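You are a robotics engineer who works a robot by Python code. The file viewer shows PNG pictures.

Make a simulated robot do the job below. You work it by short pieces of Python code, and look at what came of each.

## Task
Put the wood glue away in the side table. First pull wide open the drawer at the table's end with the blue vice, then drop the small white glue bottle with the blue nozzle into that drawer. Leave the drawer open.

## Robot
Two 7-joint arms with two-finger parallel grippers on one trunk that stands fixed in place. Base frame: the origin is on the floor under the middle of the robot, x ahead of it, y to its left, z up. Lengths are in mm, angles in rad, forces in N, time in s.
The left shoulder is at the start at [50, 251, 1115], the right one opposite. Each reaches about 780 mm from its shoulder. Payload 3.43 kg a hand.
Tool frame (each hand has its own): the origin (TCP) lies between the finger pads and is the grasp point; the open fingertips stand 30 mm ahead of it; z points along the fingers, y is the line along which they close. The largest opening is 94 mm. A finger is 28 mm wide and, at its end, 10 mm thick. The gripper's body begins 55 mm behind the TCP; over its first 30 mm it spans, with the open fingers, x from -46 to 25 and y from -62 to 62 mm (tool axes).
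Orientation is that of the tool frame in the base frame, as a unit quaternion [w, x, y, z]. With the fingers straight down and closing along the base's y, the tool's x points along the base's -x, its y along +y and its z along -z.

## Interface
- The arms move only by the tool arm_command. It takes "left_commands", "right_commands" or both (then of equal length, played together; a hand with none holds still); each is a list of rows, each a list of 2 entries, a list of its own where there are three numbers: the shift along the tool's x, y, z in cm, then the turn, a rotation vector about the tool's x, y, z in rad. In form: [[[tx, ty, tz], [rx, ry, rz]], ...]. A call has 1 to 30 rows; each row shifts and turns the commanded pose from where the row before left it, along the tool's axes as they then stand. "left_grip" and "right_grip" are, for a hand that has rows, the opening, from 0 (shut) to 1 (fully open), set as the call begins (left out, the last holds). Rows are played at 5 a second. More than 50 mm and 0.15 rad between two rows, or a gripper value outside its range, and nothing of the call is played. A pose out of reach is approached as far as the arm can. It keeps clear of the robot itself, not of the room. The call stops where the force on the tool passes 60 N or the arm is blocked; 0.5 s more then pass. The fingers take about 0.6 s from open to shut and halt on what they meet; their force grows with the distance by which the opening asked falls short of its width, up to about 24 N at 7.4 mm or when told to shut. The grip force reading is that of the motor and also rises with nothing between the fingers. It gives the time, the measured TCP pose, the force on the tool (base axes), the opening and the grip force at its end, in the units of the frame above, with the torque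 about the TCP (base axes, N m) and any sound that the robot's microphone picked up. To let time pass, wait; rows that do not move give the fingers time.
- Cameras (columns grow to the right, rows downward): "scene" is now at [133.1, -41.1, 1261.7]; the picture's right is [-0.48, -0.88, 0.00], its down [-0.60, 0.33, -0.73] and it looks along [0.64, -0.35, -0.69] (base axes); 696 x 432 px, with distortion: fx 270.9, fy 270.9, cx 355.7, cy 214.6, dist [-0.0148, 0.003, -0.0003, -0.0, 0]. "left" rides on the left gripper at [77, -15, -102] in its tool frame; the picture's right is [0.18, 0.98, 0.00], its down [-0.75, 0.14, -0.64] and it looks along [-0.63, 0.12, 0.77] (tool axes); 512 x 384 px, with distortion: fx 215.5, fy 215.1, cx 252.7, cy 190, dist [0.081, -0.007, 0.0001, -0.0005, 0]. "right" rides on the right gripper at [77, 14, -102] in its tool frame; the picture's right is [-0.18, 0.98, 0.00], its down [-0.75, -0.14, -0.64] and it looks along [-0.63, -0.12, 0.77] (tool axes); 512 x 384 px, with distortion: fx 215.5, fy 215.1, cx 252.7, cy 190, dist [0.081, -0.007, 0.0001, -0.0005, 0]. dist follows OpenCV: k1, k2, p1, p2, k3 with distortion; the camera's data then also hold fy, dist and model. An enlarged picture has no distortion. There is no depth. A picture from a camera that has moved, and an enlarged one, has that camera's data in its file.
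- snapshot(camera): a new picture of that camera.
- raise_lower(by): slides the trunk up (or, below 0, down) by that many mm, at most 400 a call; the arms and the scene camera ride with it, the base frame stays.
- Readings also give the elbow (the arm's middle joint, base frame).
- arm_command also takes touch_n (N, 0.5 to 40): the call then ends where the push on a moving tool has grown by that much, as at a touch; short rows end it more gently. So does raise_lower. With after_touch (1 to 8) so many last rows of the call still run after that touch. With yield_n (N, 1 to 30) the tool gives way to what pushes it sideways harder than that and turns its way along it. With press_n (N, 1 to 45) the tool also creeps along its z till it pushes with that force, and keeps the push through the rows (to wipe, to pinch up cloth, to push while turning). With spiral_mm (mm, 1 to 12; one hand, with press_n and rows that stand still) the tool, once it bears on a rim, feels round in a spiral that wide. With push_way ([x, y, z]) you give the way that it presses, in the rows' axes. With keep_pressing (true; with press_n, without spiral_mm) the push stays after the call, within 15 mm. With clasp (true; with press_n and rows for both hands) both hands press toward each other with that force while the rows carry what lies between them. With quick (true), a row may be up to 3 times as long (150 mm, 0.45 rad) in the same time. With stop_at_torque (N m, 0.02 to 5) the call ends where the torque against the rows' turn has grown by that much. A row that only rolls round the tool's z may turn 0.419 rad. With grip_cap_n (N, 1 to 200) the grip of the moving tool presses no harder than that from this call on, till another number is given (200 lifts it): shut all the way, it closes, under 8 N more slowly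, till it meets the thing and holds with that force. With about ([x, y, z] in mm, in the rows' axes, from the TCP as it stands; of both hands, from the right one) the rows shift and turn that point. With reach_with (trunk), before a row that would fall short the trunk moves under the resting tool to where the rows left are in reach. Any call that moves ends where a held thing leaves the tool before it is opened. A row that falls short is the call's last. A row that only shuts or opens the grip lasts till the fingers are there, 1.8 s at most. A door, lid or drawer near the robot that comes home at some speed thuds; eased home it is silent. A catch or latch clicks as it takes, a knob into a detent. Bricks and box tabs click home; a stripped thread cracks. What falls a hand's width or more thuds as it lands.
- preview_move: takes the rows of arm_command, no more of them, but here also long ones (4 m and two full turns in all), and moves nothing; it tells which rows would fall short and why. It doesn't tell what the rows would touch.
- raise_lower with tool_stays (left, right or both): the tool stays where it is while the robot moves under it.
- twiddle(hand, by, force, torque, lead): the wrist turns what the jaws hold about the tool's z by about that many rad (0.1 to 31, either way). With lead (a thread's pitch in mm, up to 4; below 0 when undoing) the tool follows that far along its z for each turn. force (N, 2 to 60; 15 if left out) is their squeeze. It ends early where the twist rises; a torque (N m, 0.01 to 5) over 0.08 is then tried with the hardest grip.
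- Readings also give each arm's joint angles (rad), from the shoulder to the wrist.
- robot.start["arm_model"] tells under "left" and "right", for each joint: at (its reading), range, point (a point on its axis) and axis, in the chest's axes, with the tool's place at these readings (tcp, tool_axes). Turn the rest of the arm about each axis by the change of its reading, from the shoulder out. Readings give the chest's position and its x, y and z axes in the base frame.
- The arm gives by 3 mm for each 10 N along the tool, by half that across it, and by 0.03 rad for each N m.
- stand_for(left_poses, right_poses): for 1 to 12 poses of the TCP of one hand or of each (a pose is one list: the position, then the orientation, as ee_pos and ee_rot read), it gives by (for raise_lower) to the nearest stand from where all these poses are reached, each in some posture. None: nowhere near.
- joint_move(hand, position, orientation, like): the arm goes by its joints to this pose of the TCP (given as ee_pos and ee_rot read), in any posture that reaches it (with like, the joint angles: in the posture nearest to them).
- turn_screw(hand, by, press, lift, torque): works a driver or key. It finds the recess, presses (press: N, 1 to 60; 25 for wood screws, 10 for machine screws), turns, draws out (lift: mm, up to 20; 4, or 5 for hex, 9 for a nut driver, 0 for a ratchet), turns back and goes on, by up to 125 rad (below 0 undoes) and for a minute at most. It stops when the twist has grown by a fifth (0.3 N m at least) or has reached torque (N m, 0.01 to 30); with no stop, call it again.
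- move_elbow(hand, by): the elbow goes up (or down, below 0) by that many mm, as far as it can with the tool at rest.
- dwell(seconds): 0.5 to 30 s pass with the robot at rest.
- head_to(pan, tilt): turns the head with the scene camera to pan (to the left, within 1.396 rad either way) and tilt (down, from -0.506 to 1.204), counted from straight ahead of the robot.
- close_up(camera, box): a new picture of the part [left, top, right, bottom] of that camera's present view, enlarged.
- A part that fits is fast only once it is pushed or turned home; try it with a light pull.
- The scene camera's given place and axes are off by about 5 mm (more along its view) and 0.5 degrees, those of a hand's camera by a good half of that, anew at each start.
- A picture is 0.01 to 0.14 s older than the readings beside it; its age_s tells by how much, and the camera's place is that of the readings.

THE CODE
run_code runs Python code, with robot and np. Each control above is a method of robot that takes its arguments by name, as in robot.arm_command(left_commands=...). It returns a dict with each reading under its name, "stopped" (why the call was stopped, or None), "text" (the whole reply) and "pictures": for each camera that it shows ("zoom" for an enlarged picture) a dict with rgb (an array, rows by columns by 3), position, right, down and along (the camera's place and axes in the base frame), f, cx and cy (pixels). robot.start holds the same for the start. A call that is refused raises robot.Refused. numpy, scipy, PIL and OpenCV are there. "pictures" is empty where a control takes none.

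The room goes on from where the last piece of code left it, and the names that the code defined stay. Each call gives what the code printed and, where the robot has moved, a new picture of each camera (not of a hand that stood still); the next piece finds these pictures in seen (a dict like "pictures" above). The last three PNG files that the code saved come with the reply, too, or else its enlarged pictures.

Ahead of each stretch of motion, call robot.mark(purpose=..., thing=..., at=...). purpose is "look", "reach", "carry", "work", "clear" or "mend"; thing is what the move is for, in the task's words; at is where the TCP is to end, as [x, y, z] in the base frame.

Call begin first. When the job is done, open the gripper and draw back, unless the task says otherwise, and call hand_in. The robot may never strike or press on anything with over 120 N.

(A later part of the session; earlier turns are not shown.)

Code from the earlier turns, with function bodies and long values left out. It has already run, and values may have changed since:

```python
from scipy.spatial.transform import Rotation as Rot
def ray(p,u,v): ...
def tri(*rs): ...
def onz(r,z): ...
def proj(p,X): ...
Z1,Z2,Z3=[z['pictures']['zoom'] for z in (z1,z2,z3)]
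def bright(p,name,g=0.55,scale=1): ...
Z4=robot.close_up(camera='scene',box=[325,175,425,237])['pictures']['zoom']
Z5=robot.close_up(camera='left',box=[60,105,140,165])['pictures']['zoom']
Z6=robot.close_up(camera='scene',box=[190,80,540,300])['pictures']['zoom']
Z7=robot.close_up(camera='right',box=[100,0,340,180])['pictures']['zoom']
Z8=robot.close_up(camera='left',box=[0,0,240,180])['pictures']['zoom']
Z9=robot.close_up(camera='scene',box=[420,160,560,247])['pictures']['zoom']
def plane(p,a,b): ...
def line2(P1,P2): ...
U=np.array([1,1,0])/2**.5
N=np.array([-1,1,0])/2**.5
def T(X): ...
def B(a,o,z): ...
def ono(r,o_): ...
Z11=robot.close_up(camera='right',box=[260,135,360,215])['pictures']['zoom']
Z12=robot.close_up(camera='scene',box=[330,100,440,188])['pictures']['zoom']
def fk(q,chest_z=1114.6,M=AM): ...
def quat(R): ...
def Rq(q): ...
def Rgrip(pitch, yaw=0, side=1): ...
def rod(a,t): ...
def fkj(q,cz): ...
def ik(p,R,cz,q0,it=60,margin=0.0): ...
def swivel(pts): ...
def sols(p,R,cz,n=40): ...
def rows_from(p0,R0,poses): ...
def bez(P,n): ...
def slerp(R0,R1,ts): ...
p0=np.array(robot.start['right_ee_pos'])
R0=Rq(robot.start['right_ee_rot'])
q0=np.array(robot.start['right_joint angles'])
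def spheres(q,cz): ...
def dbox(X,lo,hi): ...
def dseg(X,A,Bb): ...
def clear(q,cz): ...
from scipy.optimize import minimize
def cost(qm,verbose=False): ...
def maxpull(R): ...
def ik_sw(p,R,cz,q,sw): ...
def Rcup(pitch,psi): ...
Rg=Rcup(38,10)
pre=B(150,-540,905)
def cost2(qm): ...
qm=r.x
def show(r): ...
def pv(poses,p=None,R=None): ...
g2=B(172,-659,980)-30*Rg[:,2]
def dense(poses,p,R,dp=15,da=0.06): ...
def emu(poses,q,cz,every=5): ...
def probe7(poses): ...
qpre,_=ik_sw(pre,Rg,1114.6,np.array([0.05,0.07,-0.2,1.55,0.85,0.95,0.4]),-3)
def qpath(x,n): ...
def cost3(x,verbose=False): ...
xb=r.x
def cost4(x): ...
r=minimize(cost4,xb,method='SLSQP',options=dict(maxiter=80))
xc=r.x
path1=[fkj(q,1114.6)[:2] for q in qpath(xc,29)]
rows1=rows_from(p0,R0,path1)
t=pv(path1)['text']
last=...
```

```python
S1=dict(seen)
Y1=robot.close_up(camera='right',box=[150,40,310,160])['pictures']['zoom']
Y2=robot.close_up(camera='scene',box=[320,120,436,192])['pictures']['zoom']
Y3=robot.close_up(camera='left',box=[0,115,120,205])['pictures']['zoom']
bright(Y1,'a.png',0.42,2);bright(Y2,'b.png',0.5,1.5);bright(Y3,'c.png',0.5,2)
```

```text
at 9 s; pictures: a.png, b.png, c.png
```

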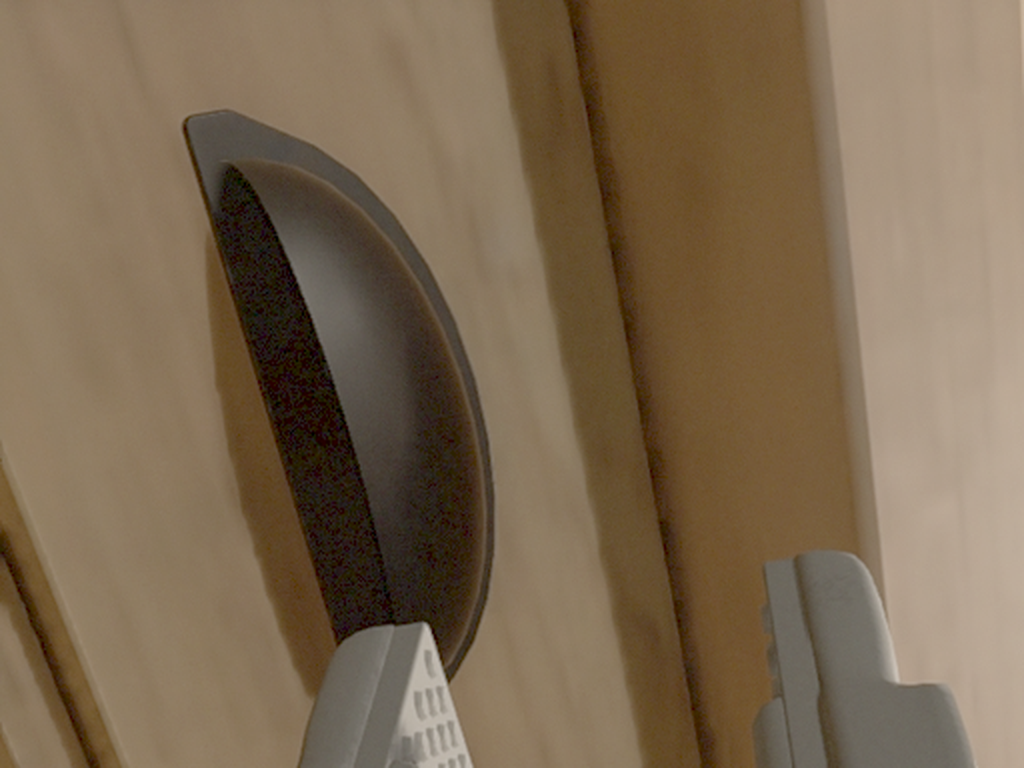

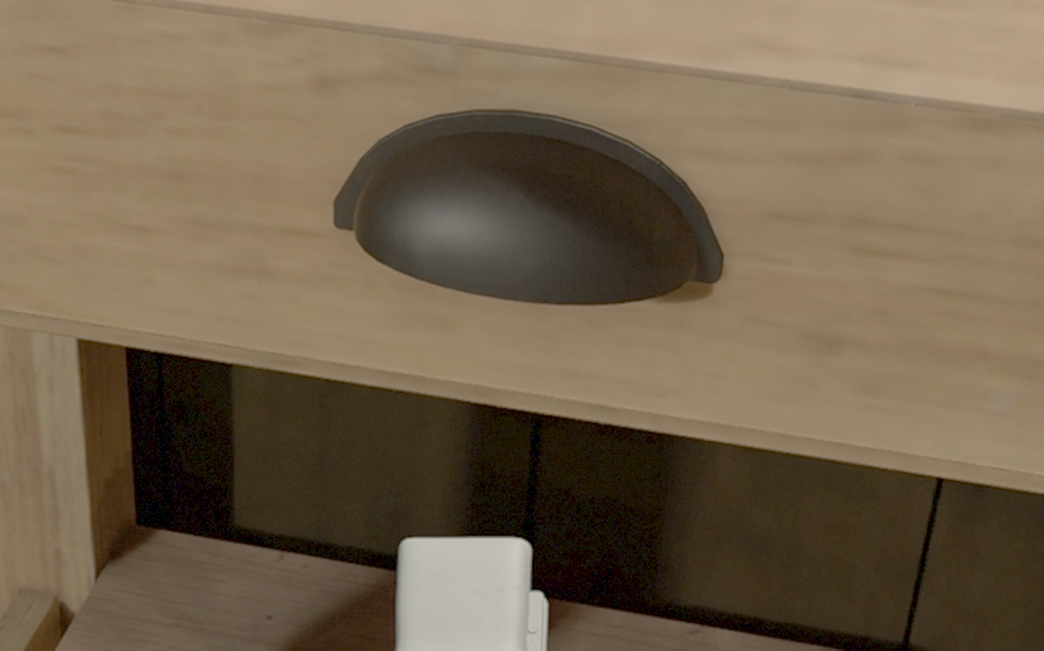

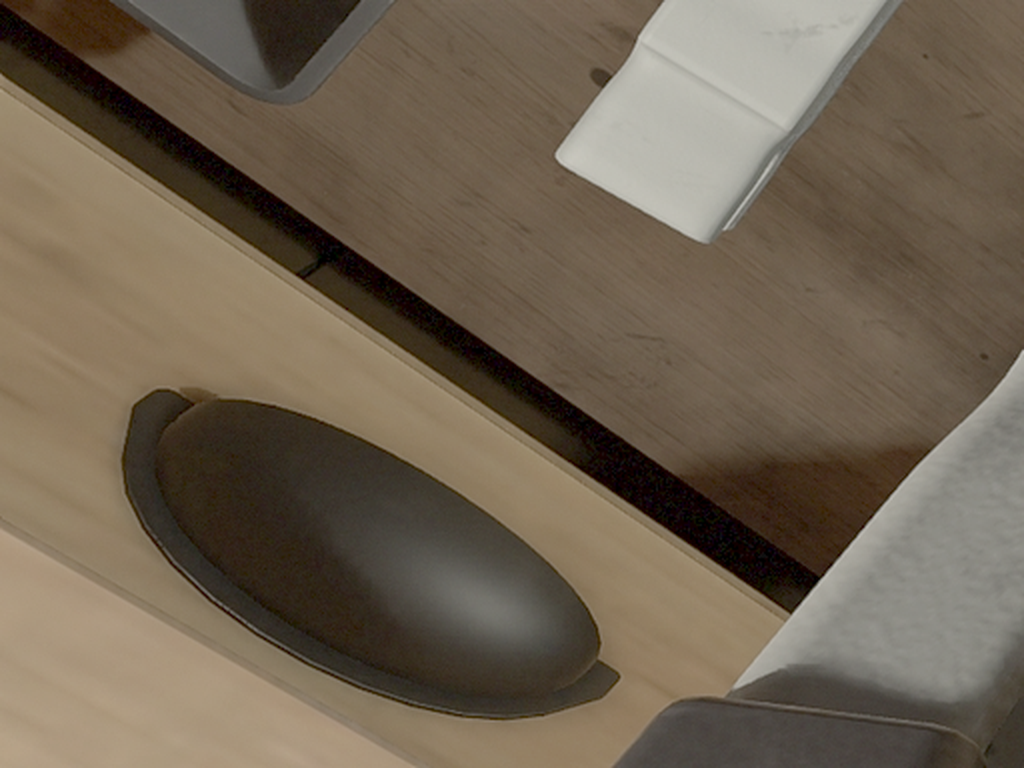

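```python
def r1(u,v): return ray(Y1,u/2,v/2)
def r2(u,v): return ray(Y2,u/1.5,v/1.5)
def r3(u,v): return ray(Y3,u/2,v/2)
for nm,rs in {'ear+ all':(r1(186,121),r2(335,227),r3(620,677)),'ear+ RL':(r1(186,121),r3(620,677)),'ear+ RS':(r1(186,121),r2(335,227)),'ear+ SL':(r2(335,227),r3(620,677)),'ear- SL':(r2(718,282),r3(163,388)),
  'ear+ LL':(r3(620,677),ray(Z5,368,283)),'ear+ SS':(r2(335,227),ray(Z4,221,207))}.items():
    X,e=tri(*rs);print(nm,T(X),e)
pc=np.array(last['right_ee_pos']);Rc=Rq(last['right_ee_rot'])
for nm,c in {'low in +x':(14,-16.8,30),'up in +x':(14,16.8,30),'up out +x':(14,26.8,30),'up out -x':(-14,26.8,30)}.items():
    X=pc+Rc@np.array(c);print(nm,T(X),proj(Y1,X)*2,proj(Y2,X)*1.5,proj(Y3,X)*2)
for rs in ((r2(399,538),r3(708,244)),(r2(531,538),r3(554,156)),(r1(862,552),r3(708,244))):
    X,e=tri(*rs);print(Rc.T@(X-pc),e)
rim=[(230,165),(255,195),(285,255),(315,330),(345,420),(372,520),(390,610)]
for z in (760,762,764): print(z,[T(onz(r1(*p),z))[:2].tolist() for p in rim],[T(onz(r1(*p),z))[:2].tolist() for p in [(186,121),(260,380),(336,640)]])
```

```text
ear+ all [ 226.1 -684.2  749.8] [0.7, 1.8, 1.3]
ear+ RL [ 226.8 -682.9  749.5] [0.1, 0.1]
ear+ RS [ 225.8 -685.5  750.2] [1.0, 1.0]
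ear+ SL [ 226.3 -687.1  747.8] [1.5, 1.5]
ear- SL [ 122.8 -684.2  750. ] [0.9, 0.9]
ear+ LL [ 225.1 -675.3  755.1] [0.9, 0.9]
ear+ SS [ 225.9 -688.7  748.2] [0.3, 0.3]
low in +x [ 169.6 -571.9  721.3] [[470.062 650.638]] [[426.71 598.9 ]] [[714.952 227.743]]
up in +x [ 169.6 -551.3  747.9] [[797.162 593.943]] [[407.217 557.63 ]] [[699.192 238.249]]
up out +x [ 169.6 -545.2  755.8] [[898.155 576.439]] [[400.954 544.372]] [[694.069 241.664]]
up out -x [ 142.  -549.   758.8] [[917.075 808.908]] [[528.623 543.922]] [[541.42  155.113]]
[15.165 29.127 29.705] [1.4, 1.4]
[-13.393  27.696  29.958] [1.6, 1.6]
[16.604 23.5   29.71 ] [0.7, 0.7]
760 [[220.7, -697.6], [215.6, -690.6], [206.4, -685.3], [194.9, -681.7], [180.7, -679.6], [163.9, -680.0], [147.3, -683.1]] [[228.7, -711.3], [187.1, -713.3], [137.0, -714.9]]
762 [[220.9, -702.7], [215.7, -695.6], [206.3, -690.1], [194.6, -686.5], [180.1, -684.4], [162.9, -684.8], [146.0, -687.9]] [[229.1, -716.7], [186.7, -718.8], [135.6, -720.3]]
764 [[221.2, -707.8], [215.9, -700.7], [206.3, -695.0], [194.3, -691.3], [179.5, -689.1], [162.0, -689.5], [144.8, -692.8]] [[229.5, -722.2], [186.2, -724.3], [134.1, -725.8]]
at 9 s; pictures: none, as the robot has not moved
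```

```python
def offs(r,X):
    o,d=r;return X-(o+d*((X-o)@d))
def tp(c): return pc+Rc@np.array(c,float)
o1=(offs(r1(428,624),tp((14,-16.8,30)))+offs(r1(765,563),tp((14,16.8,30))))/2
o2=(offs(r2(398,537),tp((14,26.8,30)))+offs(r2(532,537),tp((-14,26.8,30))))/2
o3=(offs(r3(708,245),tp((14,26.8,30)))+offs(r3(553,156),tp((-14,26.8,30))))/2
print(T(o1),T(o2),T(o3),'tool',Rc.T@o1)
for k in (1,1.25):
    c1=lambda u,v:(r1(u,v)[0]+o1*k,r1(u,v)[1]);c2=lambda u,v:(r2(u,v)[0]+o2,r2(u,v)[1]);c3=lambda u,v:(r3(u,v)[0]+o3,r3(u,v)[1])
    X,e=tri(c1(186,121),c2(335,227),c3(620,677));print('ear+',T(X),e)
    X2,e=tri(c2(718,282),c3(163,388));print('ear-',T(X2),e)
    z=tri(c1(186,121),c3(620,677))[0][2]
    print(z,[T(onz(c1(*p),z))[:2].tolist() for p in rim],[T(onz(c1(*p),z))[:2].tolist() for p in [(186,121),(260,380),(336,640)]])
    print(' scene rim',[T(onz(c2(*p),z))[:2].tolist() for p in [(357,240),(400,272),(460,293),(520,302),(580,305),(640,300),(688,281)]])
    print(' left rim',[T(onz(c3(*p),z))[:2].tolist() for p in [(210,400),(280,408),(360,439),(440,486),(520,541),(580,600),(600,650)]])
    print(' top',[ono(c2(*p),T(X)[1]) for p in [(500,110),(500,132),(500,47),(500,385),(500,402)]], ono(c1(640,400),T(X)[1]-2),ono(c1(60,600),T(X)[1]-2))
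```

```text
[-3.4  2.3  2.2] [-0.2  0.9 -1.3] [-1.7 -0.8  0.9] tool [-3.257  3.132 -1.032]
ear+ [ 223.9 -680.9  751.6] [0.6, 0.8, 1.2]
ear- [ 121.8 -685.4  749.1] [0.6, 0.6]
752.0 [[216.2, -669.1], [211.6, -662.9], [203.3, -658.1], [193.0, -654.8], [180.2, -653.0], [165.2, -653.4], [150.3, -656.2]] [[223.3, -681.5], [186.0, -683.3], [141.1, -684.6]]
 scene rim [[215.5, -674.0], [200.6, -661.4], [183.4, -655.6], [167.9, -655.5], [153.0, -658.3], [138.9, -664.9], [129.0, -677.5]]
 left rim [[129.2, -677.1], [138.9, -666.4], [153.1, -660.4], [169.8, -658.7], [188.5, -659.3], [206.1, -665.2], [217.3, -676.8]]
 top [array([ 180.9, -680.9,  789.7]), array([ 180.6, -680.9,  783.8]), array([ 181.7, -680.9,  806. ]), array([ 176.8, -680.9,  710.7]), array([ 176.5, -680.9,  705.3])] [ 165.6 -682.9  825.6] [ 162.4 -682.9  708.8]
ear+ [ 223.5 -680.2  752.2] [1.1, 0.8, 1.5]
ear- [ 121.8 -685.4  749.1] [0.6, 0.6]
752.5 [[215.3, -668.4], [210.8, -662.2], [202.4, -657.4], [192.2, -654.1], [179.4, -652.3], [164.3, -652.7], [149.5, -655.5]] [[222.5, -680.8], [185.2, -682.6], [140.3, -683.9]]
 scene rim [[215.3, -673.1], [200.4, -660.4], [183.2, -654.7], [167.7, -654.7], [152.9, -657.5], [138.9, -664.0], [128.9, -676.6]]
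 left rim [[129.3, -676.4], [138.9, -665.7], [153.1, -659.7], [169.8, -658.0], [188.5, -658.7], [206.0, -664.6], [217.2, -676.1]]
 top [array([ 180.7, -680.2,  790. ]), array([ 180.4, -680.2,  784.2]), array([ 181.6, -680.2,  806.4]), array([ 176.6, -680.2,  711.1]), array([ 176.4, -680.2,  705.8])] [ 164.7 -682.2  826. ] [ 161.6 -682.2  709.3]
at 9 s; pictures: none, as the robot has not moved
```

```python
def yawof(r_a,r_b):
    A=T(onz(r_a,r_a[0][2]+np.sign(r_a[1][2])*300));Bb=T(onz(r_b,r_b[0][2]+np.sign(r_b[1][2])*300));d=Bb-A
    return round(np.degrees(np.arctan(d[1]/d[0])),2)
print('yaw L1',yawof(r3(0,72),r3(790,615)),'L0',yawof(ray(Z8,0,124/1.5),ray(Z8,403/1.5,468/1.5)),'S1',yawof(r2(0,323),r2(1044,494)),'S0',yawof(ray(Z6,178,236),ray(Z6,586,316)),'R0',yawof(ray(Z7,47/1.5,0),ray(Z7,691/1.5,452/1.5)))
def cuptcp(c,f):
    return B(173+np.tan(np.radians(10))*(f+8),-683+0.616*c-0.788*f,751+0.788*c+0.616*f)-30*Rg[:,2]
def cur(r): return np.array(r['right_ee_pos']),Rq(r['right_ee_rot'])
pc,Rc=cur(last)
tgt=cuptcp(23,-30)
poses=list(zip(bez([pc,cuptcp(23,-65),tgt],7),slerp(Rc,Rg,np.linspace(0,1,8)[1:])))
last=robot.arm_command(right_commands=rows_from(pc,Rc,poses),right_grip=26/94);show(last)
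def cf(r):
    p,R=cur(r);t=T(p+30*R[:,2]);d=t[1]+683;h=t[2]-751
    return 'a %.1f c %.1f f %.1f rot err %s'%(t[0],0.616*d+0.788*h,-0.788*d+0.616*h,Rot.from_matrix(Rg.T@R).as_rotvec())
print(cf(last))
Y4=robot.close_up(camera='right',box=[140,50,340,200])['pictures']['zoom'];bright(Y4,'a.png',0.42,2)
Y5=robot.close_up(camera='left',box=[0,130,100,205])['pictures']['zoom'];bright(Y5,'b.png',0.5,2)
```

```text
yaw L1 0.2 L0 0.53 S1 -0.57 S0 0.25 R0 0.1
t 11.1 stopped None TCP [ 163.1 -622.5  731.7] F(T) [ 0.1 -0.4  0.1] w 26.5 ff 0.1 
 q [0.257, 0.159, -0.236, 1.326, 0.927, 0.969, 0.463] elbowT [-105.1 -308.1  642. ] chest [-1.5, 0.5, 923.9]
a 168.3 c 22.0 f -30.1 rot err [0.002 0.001 0.   ]
at 11 s; pictures: scene, right, a.png, b.png
```

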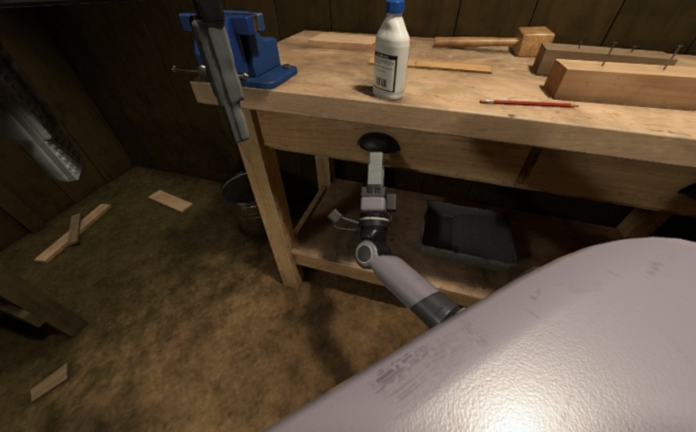

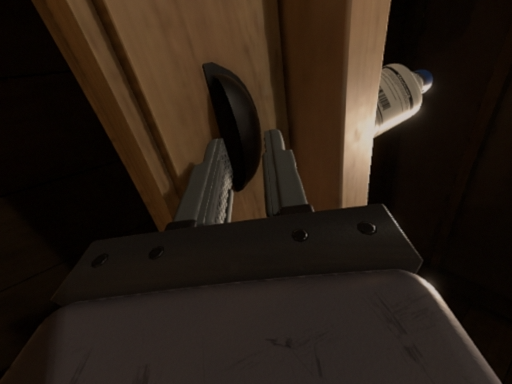

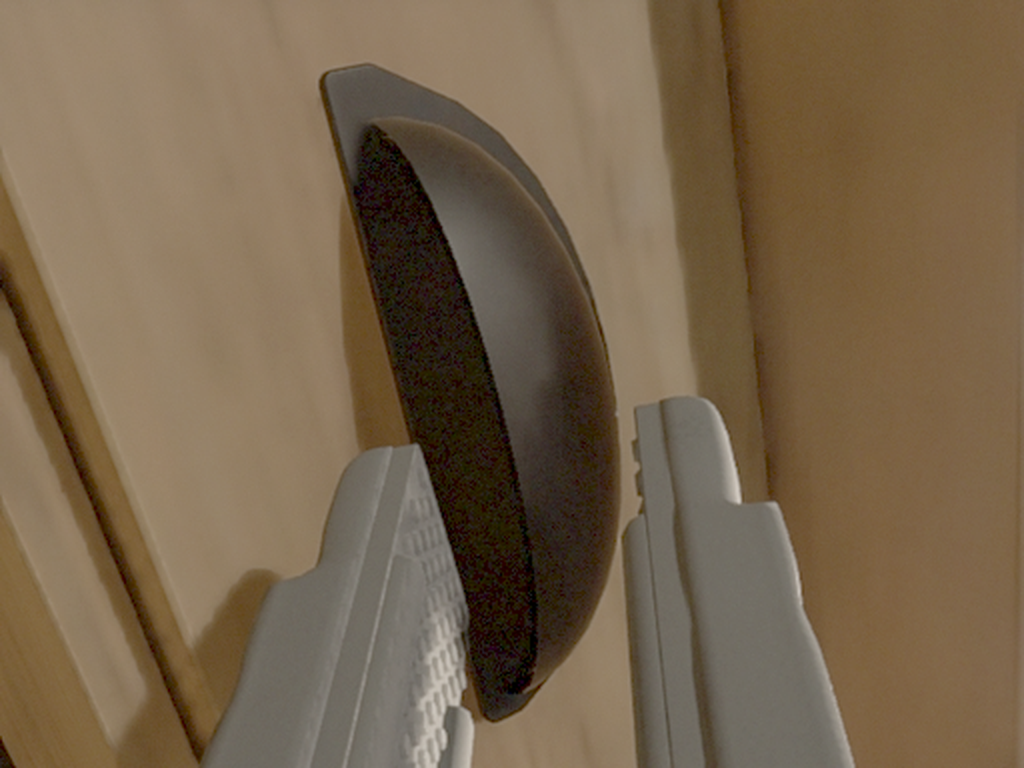

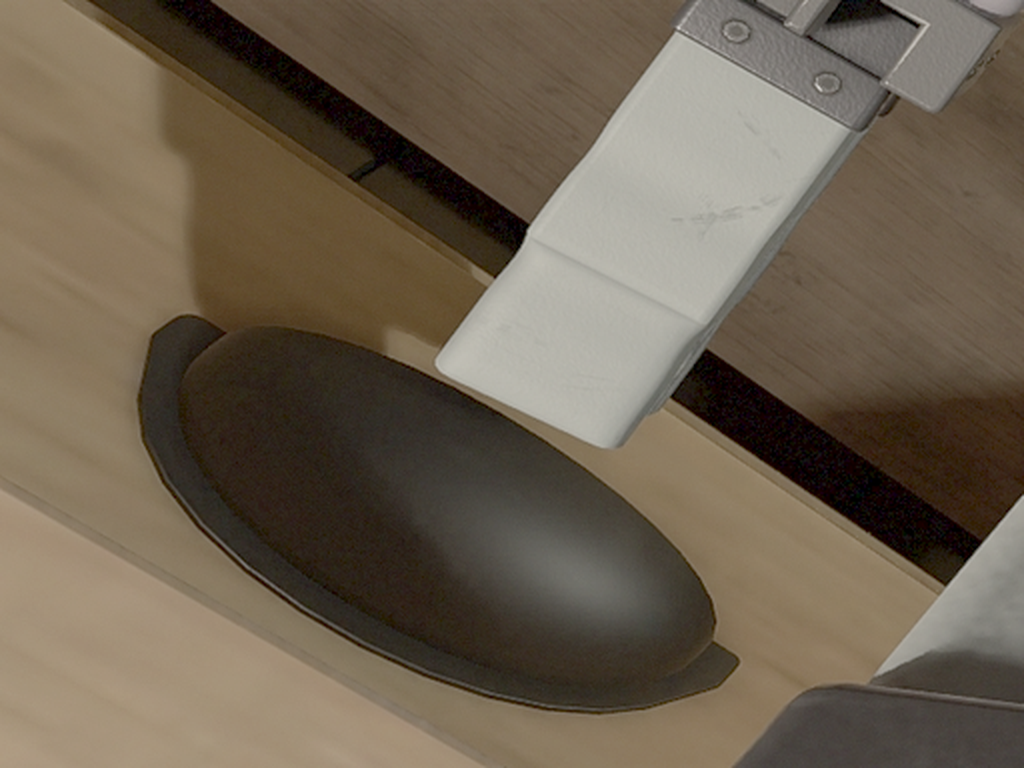

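```python
c4=lambda u,v:(ray(Y4,u/2,v/2)[0]+o1,ray(Y4,u/2,v/2)[1]);c1=lambda u,v:(r1(u,v)[0]+o1,r1(u,v)[1])
for rs in ((c4(324,76),c1(186,121)),(c4(324,76),c3(620,677)),(c4(491,720),c3(163,388))):
    X,e=tri(*rs);print(T(X),e)
print([T(onz(c4(*p),751))[:2].tolist() for p in [(374,124),(430,200),(470,300),(495,390),(515,480),(530,560),(535,640)]])
pc,Rc=cur(last)
tgt=cuptcp(23.5,-1)
poses=[(pc+(tgt-pc)*t,Rg) for t in (0.17,0.34,0.5,0.63,0.74,0.82,0.88,0.94,1)]
last=robot.arm_command(right_commands=rows_from(pc,Rc,poses),touch_n=4);show(last);print(cf(last))
Y6=robot.close_up(camera='right',box=[140,50,340,200])['pictures']['zoom'];bright(Y6,'a.png',0.42,2)
```

```text
[ 223.6 -693.4  756.1] [0.6, 0.6]
[ 223.9 -682.8  751. ] [1.2, 1.2]
[ 121.1 -682.7  751.2] [0.7, 0.7]
[[216.0, -671.9], [206.4, -661.5], [194.2, -656.9], [182.5, -655.6], [169.9, -655.4], [157.6, -656.1], [143.3, -659.9]]
t 13.7 stopped stopped in row 9 (right hand): the force on the tool changed by as much as was asked; the commanded pose now lies on the row's line, as far along as the tool got TCP [ 169.3 -642.1  749.9] F(T) [-0.3 -0.4 -0.2] w 26.5 ff 0.6 
 q [0.323, 0.166, -0.22, 1.288, 0.934, 0.935, 0.466] elbowT [ -94.5 -324.8  651.8] chest [-1.5, 0.5, 923.9]
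a 174.4 c 24.6 f -3.4 rot err [-0.01  -0.002  0.   ]
at 14 s; pictures: scene, right, a.png
```

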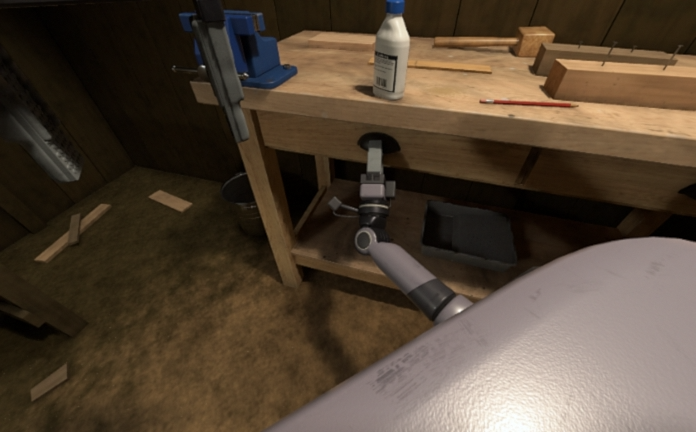

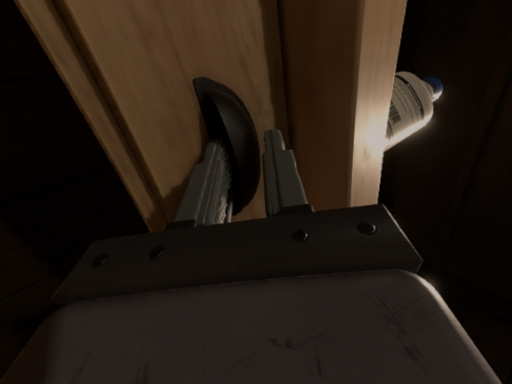

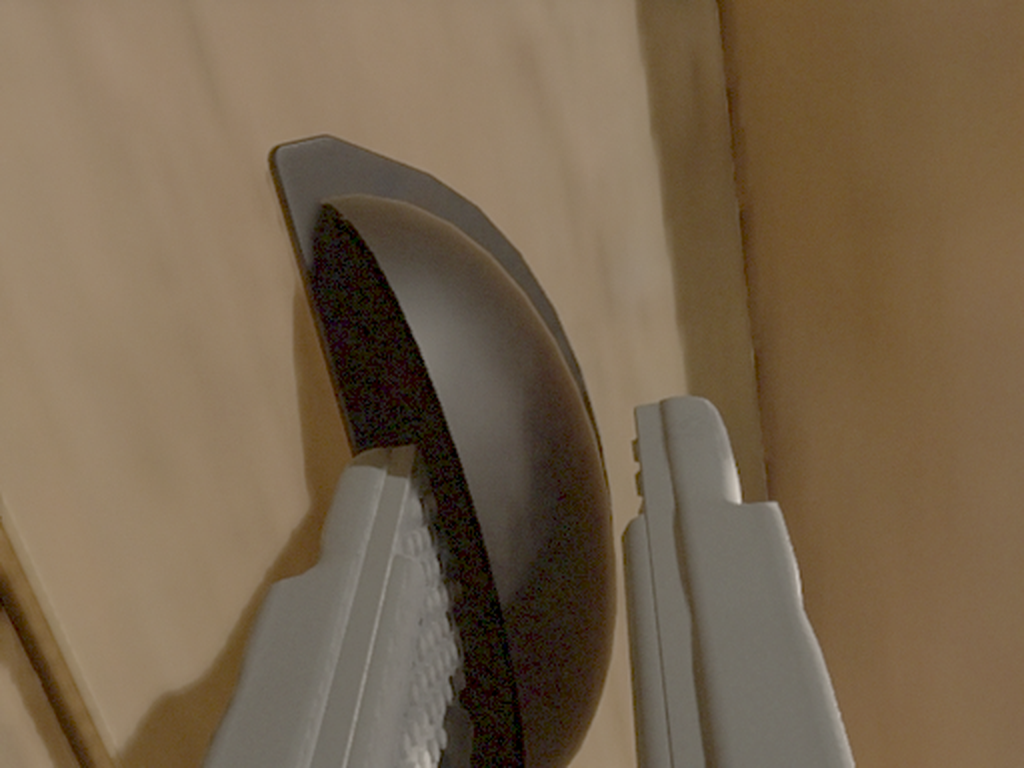

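```python
last=robot.arm_command(right_commands=[[[0,0,0],[0,0,0]],[[0,0,0],[0,0,0]],[[0,-0.08,0.04],[0,0,0]],[[0,-0.07,0.06],[0,0,0]]],right_grip=0.0);show(last);print(cf(last),last['right_moment'])
pc,Rc=cur(last)
dirn=Rg.T@N
def pullrows(steps): return [[list(map(float,dirn*s/10)),[0,0,0]] for s in steps]
print(robot.preview_move(right_commands=pullrows([14]*30))['text'])
Y6=robot.close_up(camera='right',box=[140,50,340,200])['pictures']['zoom'];bright(Y6,'a.png',0.42,2)
```

```text
t 15.2 stopped None TCP [ 169.2 -642.4  749.5] F(T) [-0.7  6.1 -0.1] w 14.9 ff 24.1 
 q [0.325, 0.168, -0.222, 1.283, 0.93, 0.939, 0.469] elbowT [ -94.5 -324.8  651.8] chest [-1.6, 0.7, 923.9]
a 174.4 c 24.2 f -3.3 rot err [-0.011 -0.001 -0.   ] [-0.1, -0.04, -0.08]
every row is in reach
at 15 s; pictures: scene, right, a.png
```

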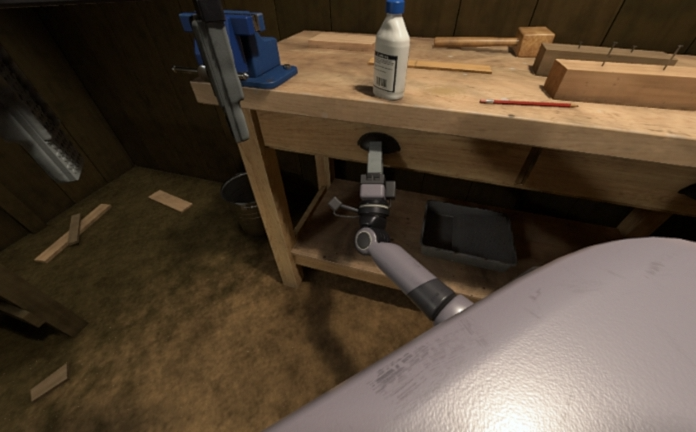

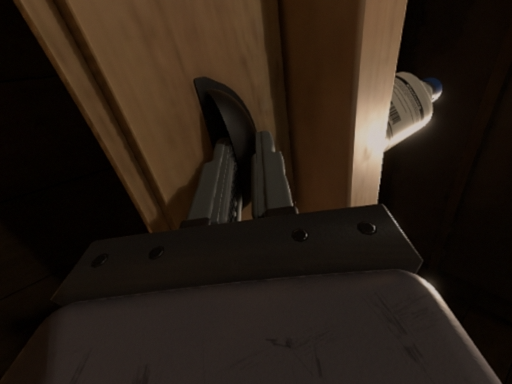

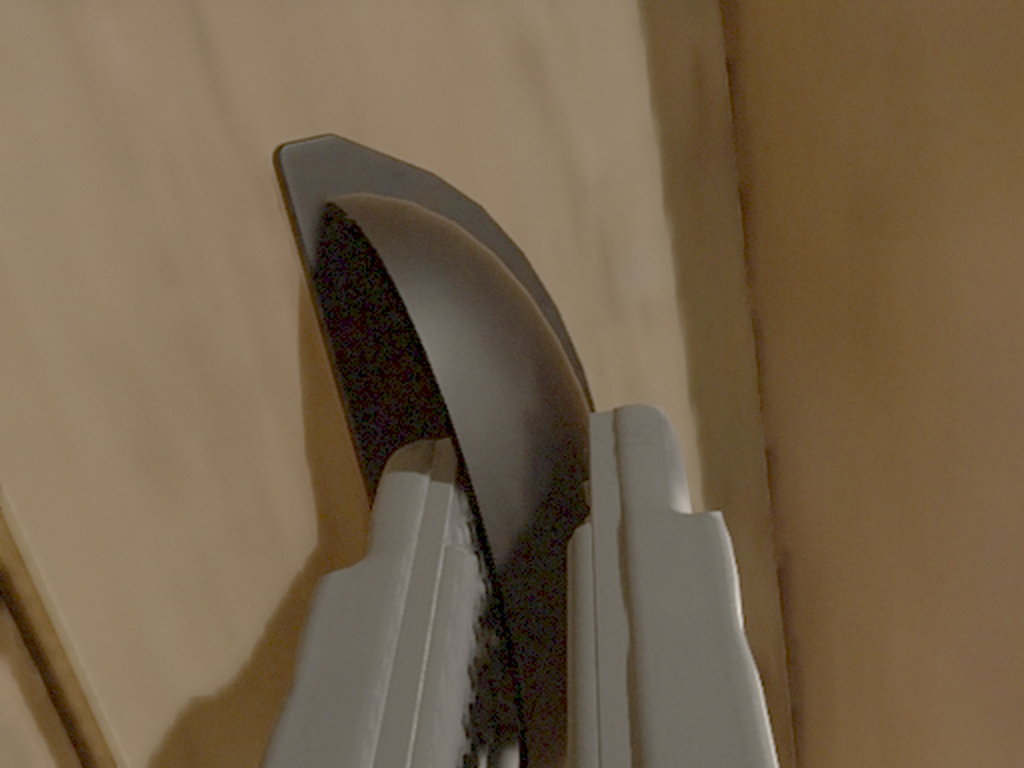

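```python
pg=pc.copy()
robot.mark(purpose='work',thing="drawer at the table's end with the blue vice",at=[float(v) for v in (pg+N*350).round()])
last=robot.arm_command(right_commands=pullrows([3,5,8,10]+[12]*10+[10,8,6]));show(last);print(cf(last),last['right_moment'])
```

```text
t 19.0 stopped None TCP [ 168.4 -479.   750.1] F(T) [  3.3 -13.4   1.5] w 14.9 ff 24.3 
 q [-0.017, 0.01, -0.384, 1.684, 0.85, 1.026, 0.199] elbowT [-128.2 -220.3  629.1] chest [-1.0, 0.3, 924.3]
a 173.7 c 125.2 f -131.8 rot err [-0.008  0.002 -0.001] [-0.08, 0.08, 0.01]
at 19 s; pictures: scene, right
```

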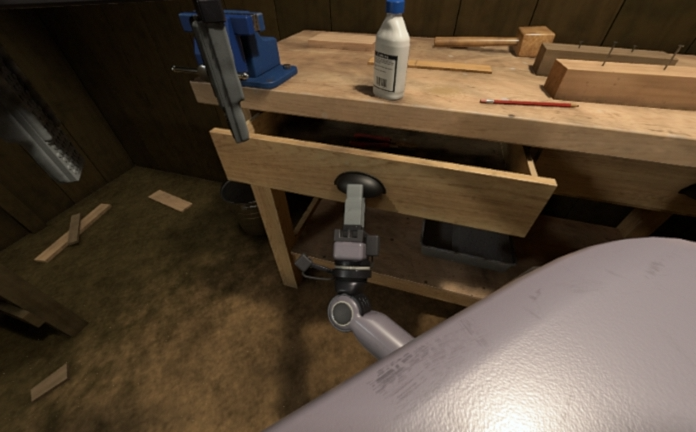

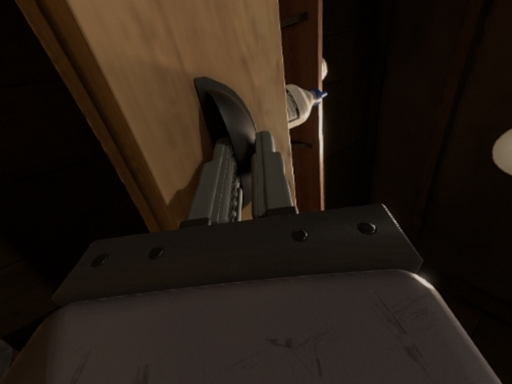

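```python
dirn=Rg.T@(N+0.003*U)
rows=pullrows([6.5]*29)
t=robot.preview_move(right_commands=rows)['text'];print(t)
if t.startswith('every'):
    last=robot.arm_command(right_commands=rows,touch_n=12);show(last);print('out',(np.array(last['right_ee_pos'])-pg)@N,last['right_moment'])
    L=robot.snapshot(camera='left')['pictures']['left'];bright(L,'a.png',0.55,2)
```

```text
every row is in reach
t 27.1 stopped None TCP [ 169.1 -291.9  748.7] F(T) [ -1.7 -12.4   3.9] w 14.9 ff 23.7 
 q [0.197, 0.161, -1.274, 1.731, 1.115, 1.758, -0.361] elbowT [-118.2 -278.7  634.5] chest [-1.3, 0.0, 923.5]
out 350.5128314341716 [-0.04, -0.01, -0.02]
at 27 s; pictures: scene, right, a.png
```

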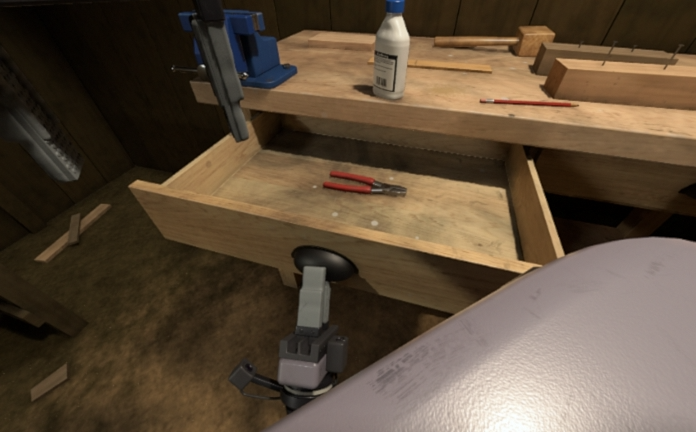

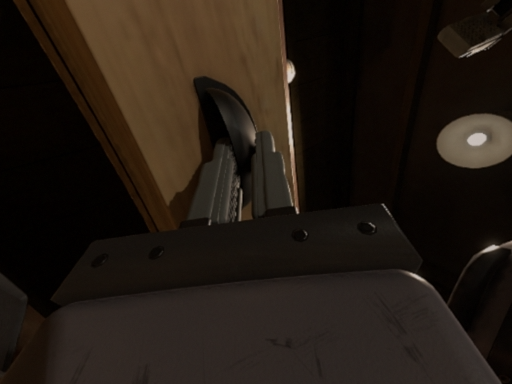

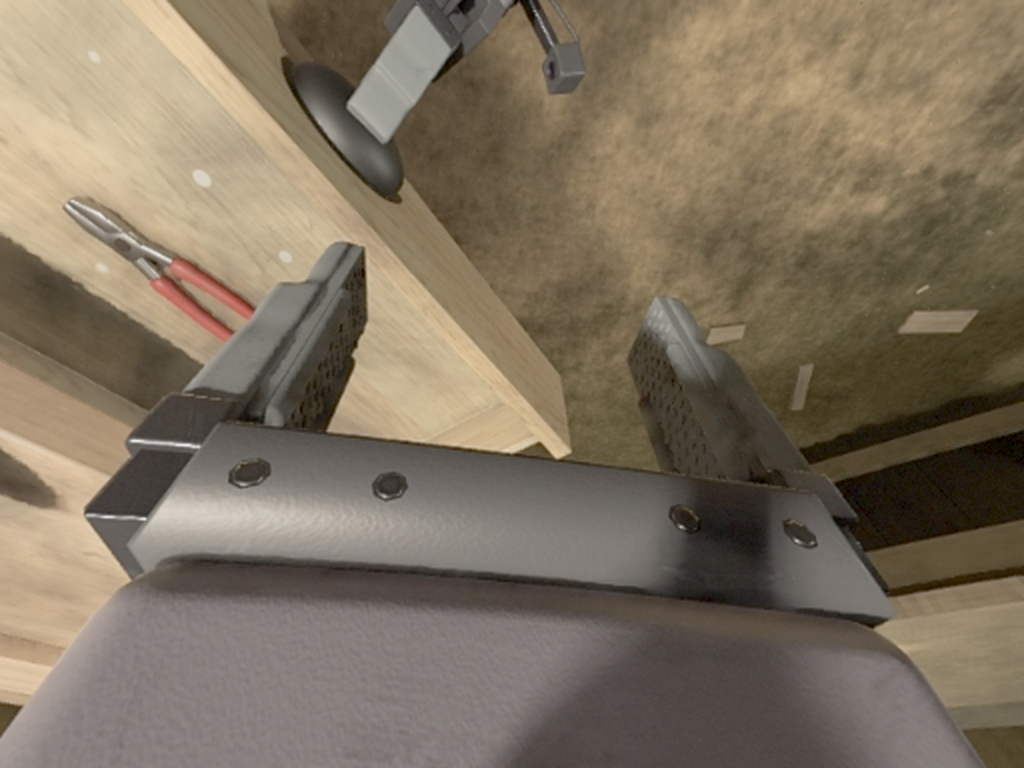

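```python
S2=dict(seen);L2=L
X1=robot.close_up(camera='scene',box=[200,90,580,326])['pictures']['zoom'];bright(X1,'a.png',0.55,1.5)
X2=robot.close_up(camera='scene',box=[440,120,620,320])['pictures']['zoom'];bright(X2,'b.png',0.5,1.5)
sc=S2['scene']
for a,b in (((374,222),(202,178)),((335,214),(286,257)),((406,191),(68,204)),((129,186),(570,452))):
    X,e=tri(ray(sc,*a),ray(L2,b[0]/2,b[1]/2));print(T(X),e)
print([T(onz(ray(sc,*p),718)) for p in [(265,149),(505,188),(519,260),(215,192)]])
q=np.array(last['right_joint angles']);p,R,pts,J=fkj(q,923.5);print(T(p),[T(x) for x in pts],swivel(pts))
print(robot.preview_move(right_commands=pullrows([5]*20))['text'])
```

```text
[ 129.5 -456.6  733.6] [1.6, 1.6]
[ 205.3 -463.   727. ] [2.1, 2.1]
[  87.8 -558.1  735.9] [0.7, 0.7]
[ 474.5 -331.4  832. ] [3.0, 3.0]
[array([ 461.9, -654.5,  718. ]), array([-112.7, -651.7,  718. ]), array([-114.4, -454.4,  718. ]), array([ 472.1, -467.7,  718. ])]
[ 169.7 -291.1  748.7] [array([ -96.7, -167.4,  923.5]), array([-142.2, -212.9,  923.5]), array([-140.1, -235.2,  837. ]), array([-117.3, -278.4,  633.5]), array([ -33.3, -237.9,  619.9]), array([ 138.4, -144.4,  632.1]), array([ 147.4, -186.9,  665.8])] -19.34806854628198
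right hand would fall short: row 18, 19, 20 (row 18: the arm would meet the robot's body; short by 6.0 mm and 0.0 rad; no clear posture reaches the last pose from here; it does with the tool turned by [-0.314, -0.419, 0.052] rad about the base axes; with reach_with the robot looks for a place from which the rows are in reach)
at 27 s; pictures: scene, a.png, b.png
```

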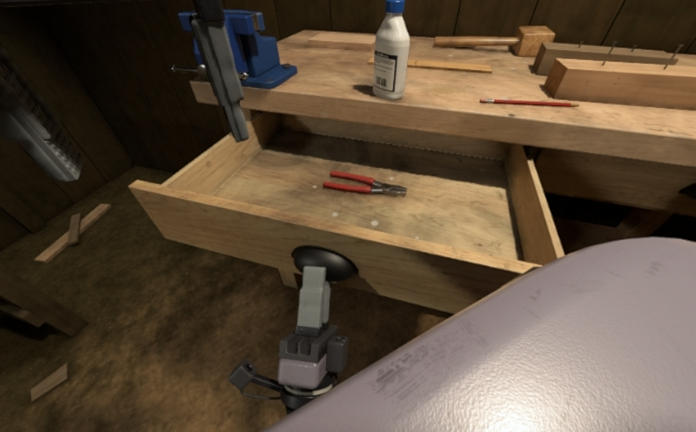

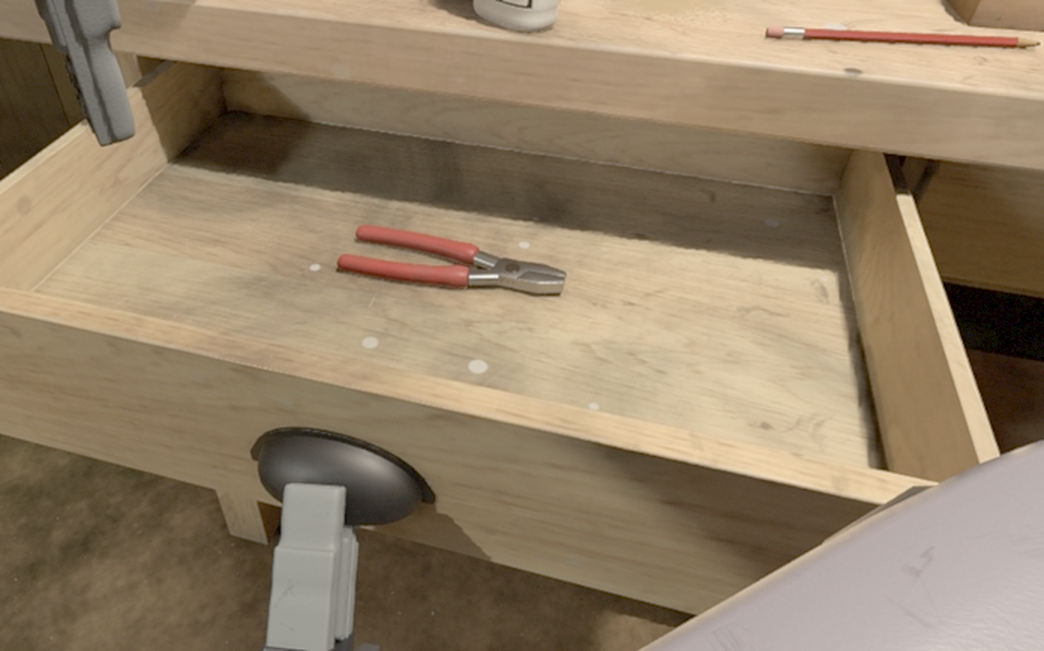

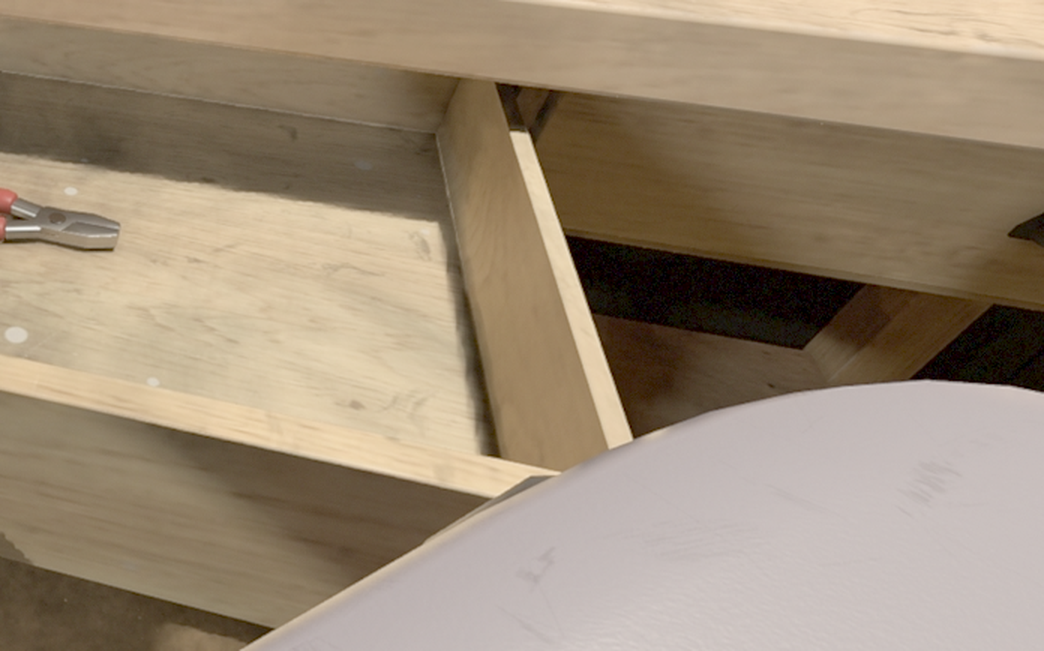

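```python
x1=lambda u,v:ray(X1,u/1.5,v/1.5)
X3=robot.close_up(camera='left',box=[0,0,240,180])['pictures']['zoom'];bright(X3,'a.png',0.7,2)
X4=robot.close_up(camera='scene',box=[330,0,450,110])['pictures']['zoom'];bright(X4,'b.png',0.7,1.5)
for z in (718,724,730):
    print(z,'back',[T(onz(x1(*p),z)) for p in [(230,111),(835,195)]],'sides',[T(onz(x1(*p),z)) for p in [(35,288),(886,468)]],'pliers',[T(onz(x1(*p),z+6)) for p in [(340,263),(358,233),(565,282),(465,277)]])
o_,d_=ray(X2,535/1.5,476/1.5);print('facet dist to shoulder',np.linalg.norm(np.cross(pts[1]-o_,d_)))
print('front top',[ono(x1(*p),-335) for p in [(0,309),(500,418),(870,503)]],'inner edge',[T(onz(x1(*p),826)) for p in [(35,290),(500,392),(886,468)]])
print('side top',[T(onz(ray(X2,p[0]/1.5,p[1]/1.5),z)) for z in (800,810,820) for p in [(510,133),(608,446)]])
```

```text
718 back [array([ 467.4, -767.8,  718. ]), array([-124.9, -769.2,  718. ])] sides [array([ 472.4, -459.5,  718. ]), array([-121.6, -456.2,  718. ])] pliers [array([ 258. , -546.2,  724. ]), array([ 258.4, -588.1,  724. ]), array([  86.6, -571.3,  724. ]), array([ 160.4, -556.1,  724. ])]
724 back [array([ 460.5, -756.8,  724. ]), array([-121.7, -758.2,  724. ])] sides [array([ 465.5, -453.9,  724. ]), array([-118.4, -450.5,  724. ])] pliers [array([ 254.6, -538.9,  730. ]), array([ 255.1, -580. ,  730. ]), array([  86.3, -563.6,  730. ]), array([ 158.8, -548.7,  730. ])]
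730 back [array([ 453.7, -745.9,  730. ]), array([-118.4, -747.3,  730. ])] sides [array([ 458.6, -448.2,  730. ]), array([-115.2, -444.8,  730. ])] pliers [array([ 251.2, -531.5,  736. ]), array([ 251.7, -572. ,  736. ]), array([  85.9, -555.9,  736. ]), array([ 157.1, -541.2,  736. ])]
facet dist to shoulder 129.7117694994609
front top [array([ 350.6, -335. ,  828.8]), array([  93.2, -335. ,  828. ]), array([ -56.3, -335. ,  825.1])] inner edge [array([ 346.7, -355.5,  826. ]), array([  96.7, -352. ,  826. ]), array([ -64.6, -354.5,  826. ])]
side top [array([-120.5, -629.9,  800. ]), array([-119.9, -395.3,  800. ]), array([-113.7, -611.2,  810. ]), array([-113. , -385.4,  810. ]), array([-106.8, -592.5,  820. ]), array([-106.2, -375.3,  820. ])]
at 27 s; pictures: a.png, b.png
```

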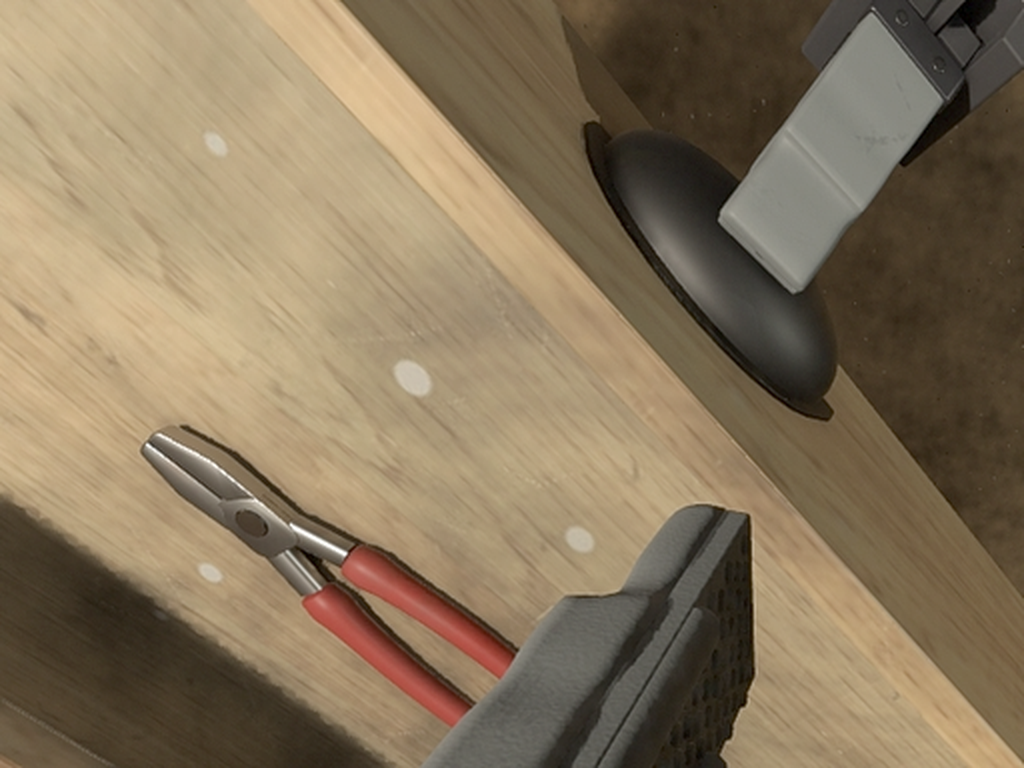

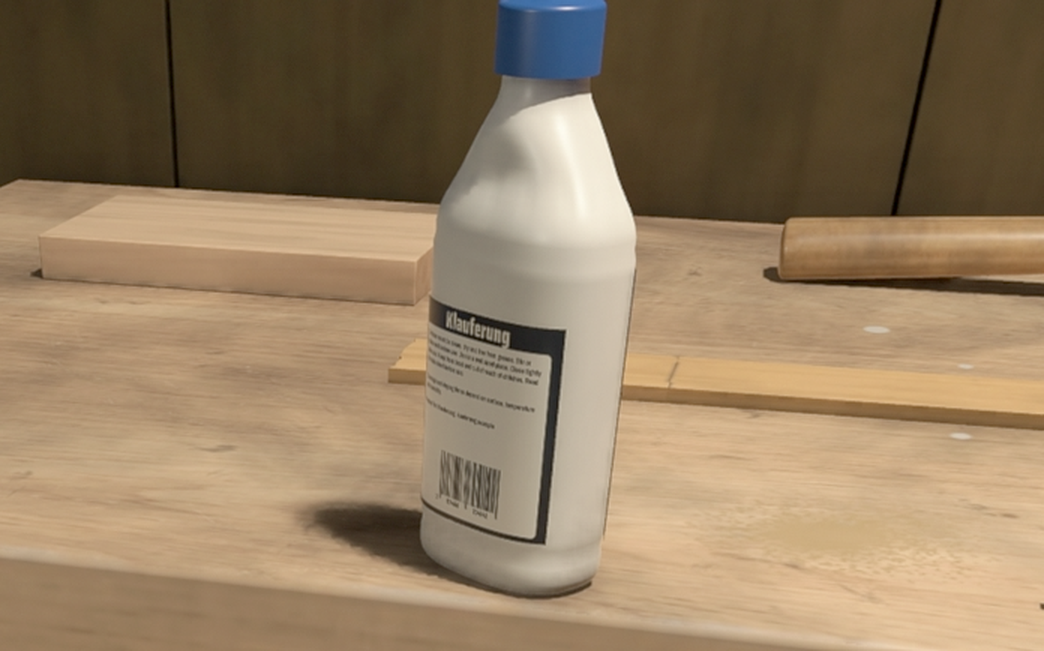

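```python
ot=Rg.T@o1
def rc(p,u,v,R): o,d=ray(p,u,v);return o+R@ot,d
def sc_(p,u,v): o,d=ray(p,u,v);return o+o2,d
def lc(p,u,v): o,d=ray(p,u,v);return o+o3,d
print('tip',tri(sc_(Z12,537/1.5,29/1.5),rc(Z11,375/1.5,524/1.5,R0)), tri(sc_(Z12,537/1.5,29/1.5),rc(Z11,375/1.5,524/1.5,R0),rc(S1['right'],373,73,Rg)))
print('label BR',tri(sc_(X4,545/1.5,544/1.5),sc_(Z12,531/1.5,573/1.5),lc(Z2,186,171),rc(Z11,293/1.5,64/1.5,R0)))
print('label TR',tri(sc_(X4,567/1.5,330/1.5),sc_(Z12,546/1.5,407/1.5),lc(Z2,120,221),rc(Z11,330/1.5,170/1.5,R0)))
print('knot',tri(sc_(Z9,284,198),rc(Z7,340/1.5,241/1.5,R0),sc_(X1,853/1.5,70/1.5)))
print('spot',tri(sc_(Z12,975/1.5,345/1.5),rc(Z7,297/1.5,568/1.5,R0),sc_(X4,961/1.5,436/1.5)))
print('floor spots',[ (T(tri(sc_(X1,a[0]/1.5,a[1]/1.5),lc(X3,b[0]/2,b[1]/2))[0])) for a,b in (((478,367),(413,378)),((370,343),(580,540)),((594,407),(216,144)),((524,245),(210,573)))])
# silhouette rays of the straight body
sil=[sc_(X4,432/1.5,280/1.5),sc_(X4,422/1.5,490/1.5),sc_(X4,634/1.5,290/1.5),sc_(X4,604/1.5,530/1.5),
     sc_(Z12,416/1.5,330/1.5),sc_(Z12,407/1.5,495/1.5),sc_(Z12,614/1.5,350/1.5),sc_(Z12,590/1.5,550/1.5),
     lc(Z2,70,221),lc(Z2,150,165),lc(Z2,175,303),lc(Z2,232,248),
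     rc(Z11,191/1.5,135/1.5,R0),rc(Z11,221/1.5,275/1.5,R0),rc(Z11,326/1.5,90/1.5,R0),rc(Z11,366/1.5,205/1.5,R0)]
from scipy.optimize import least_squares
def resid(x,n):
    cx,cy,th,A,Bb=x;out=[];m=n/(n-1)
    for o,d in sil:
        nn=np.array([-d[1],d[0]]);nn/=np.linalg.norm(nn)
        e1=np.array([np.cos(th),np.sin(th)]);e2=np.array([-e1[1],e1[0]])
        sup=(abs(A*nn@e1)**m+abs(Bb*nn@e2)**m)**(1/m)
        out.append(abs(nn@(np.array([cx,cy])-o[:2]))-sup)
    return out
for n in (2,2.5,3):
    r=least_squares(resid,[578,-358,0.2,32,19],args=(n,));print(n,r.x[:2],np.degrees(r.x[2]),r.x[3:],np.array(r.fun).round(1))
for a,b in ((sc_(Z12,424/1.5,505/1.5),sc_(Z12,481/1.5,547/1.5)),(lc(Z2,228,229),lc(Z2,208,196))):
    d=onz(a,895)-onz(b,895);print('barcode yaw',np.degrees(np.arctan2(d[1],d[0])),d)
def zat(r,c): o,d=r;t=((np.array(c)-o[:2])@d[:2])/(d[:2]@d[:2]);return (o+d*t)[2]
print([round(zat(sc_(X4,u/1.5,v/1.5),r.x[:2])) for u,v in ((548,72),(535,225),(533,260),(510,562))])
```

```text
tip (array([ 577.8, -356.4, 1052.8]), [0.3, 0.3]) (array([ 577.6, -356.3, 1052.9]), [0.3, 0.3, 0.1])
label BR (array([ 546.6, -348.8,  896.1]), [0.6, 0.5, 1.2, 0.6])
label TR (array([ 546.1, -348.4,  955. ]), [0.6, 0.7, 0.7, 0.5])
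knot (array([ 401.4, -494.1,  877.7]), [0.6, 0.9, 0.4])
spot (array([ 612. , -597.4,  876.6]), [0.5, 0.4, 0.1])
floor spots [array([ 128.1, -462.5,  724.6]), array([ 205. , -465.3,  723.3]), array([  50. , -447.5,  726.1]), array([ 124.9, -610.2,  721.8])]
2 [ 577.179 -356.647] 16.318357648031338 [34.207 21.342] [-0.2  0.2  0.1 -0.4  0.2  0.9 -0.5 -0.6  0.4  0.7 -0.2 -0.8  0.3 -0.  -0.1 -0.2]
2.5 [ 577.305 -356.832] 10.068924464865987 [33.644 21.317] [-0.2  0.2  0.  -0.5  0.1  0.8 -0.6 -0.7  0.6  0.9 -0.1 -0.7  0.4  0.1 -0.1 -0.1]
3 [ 577.695 -357.202] 7.072529236380228 [32.752 21.076] [-0.2  0.2 -0.1 -0.6  0.1  0.8 -0.7 -0.8  0.7  1.1 -0.1 -0.7  0.5  0.1 -0.1 -0.1]
barcode yaw 6.858300723771975 [29.1  3.5  0. ]
barcode yaw 11.176583344318976 [24.8  4.9  0. ]
[1010, 974, 965, 879]
at 27 s; pictures: none, as the robot has not moved
```

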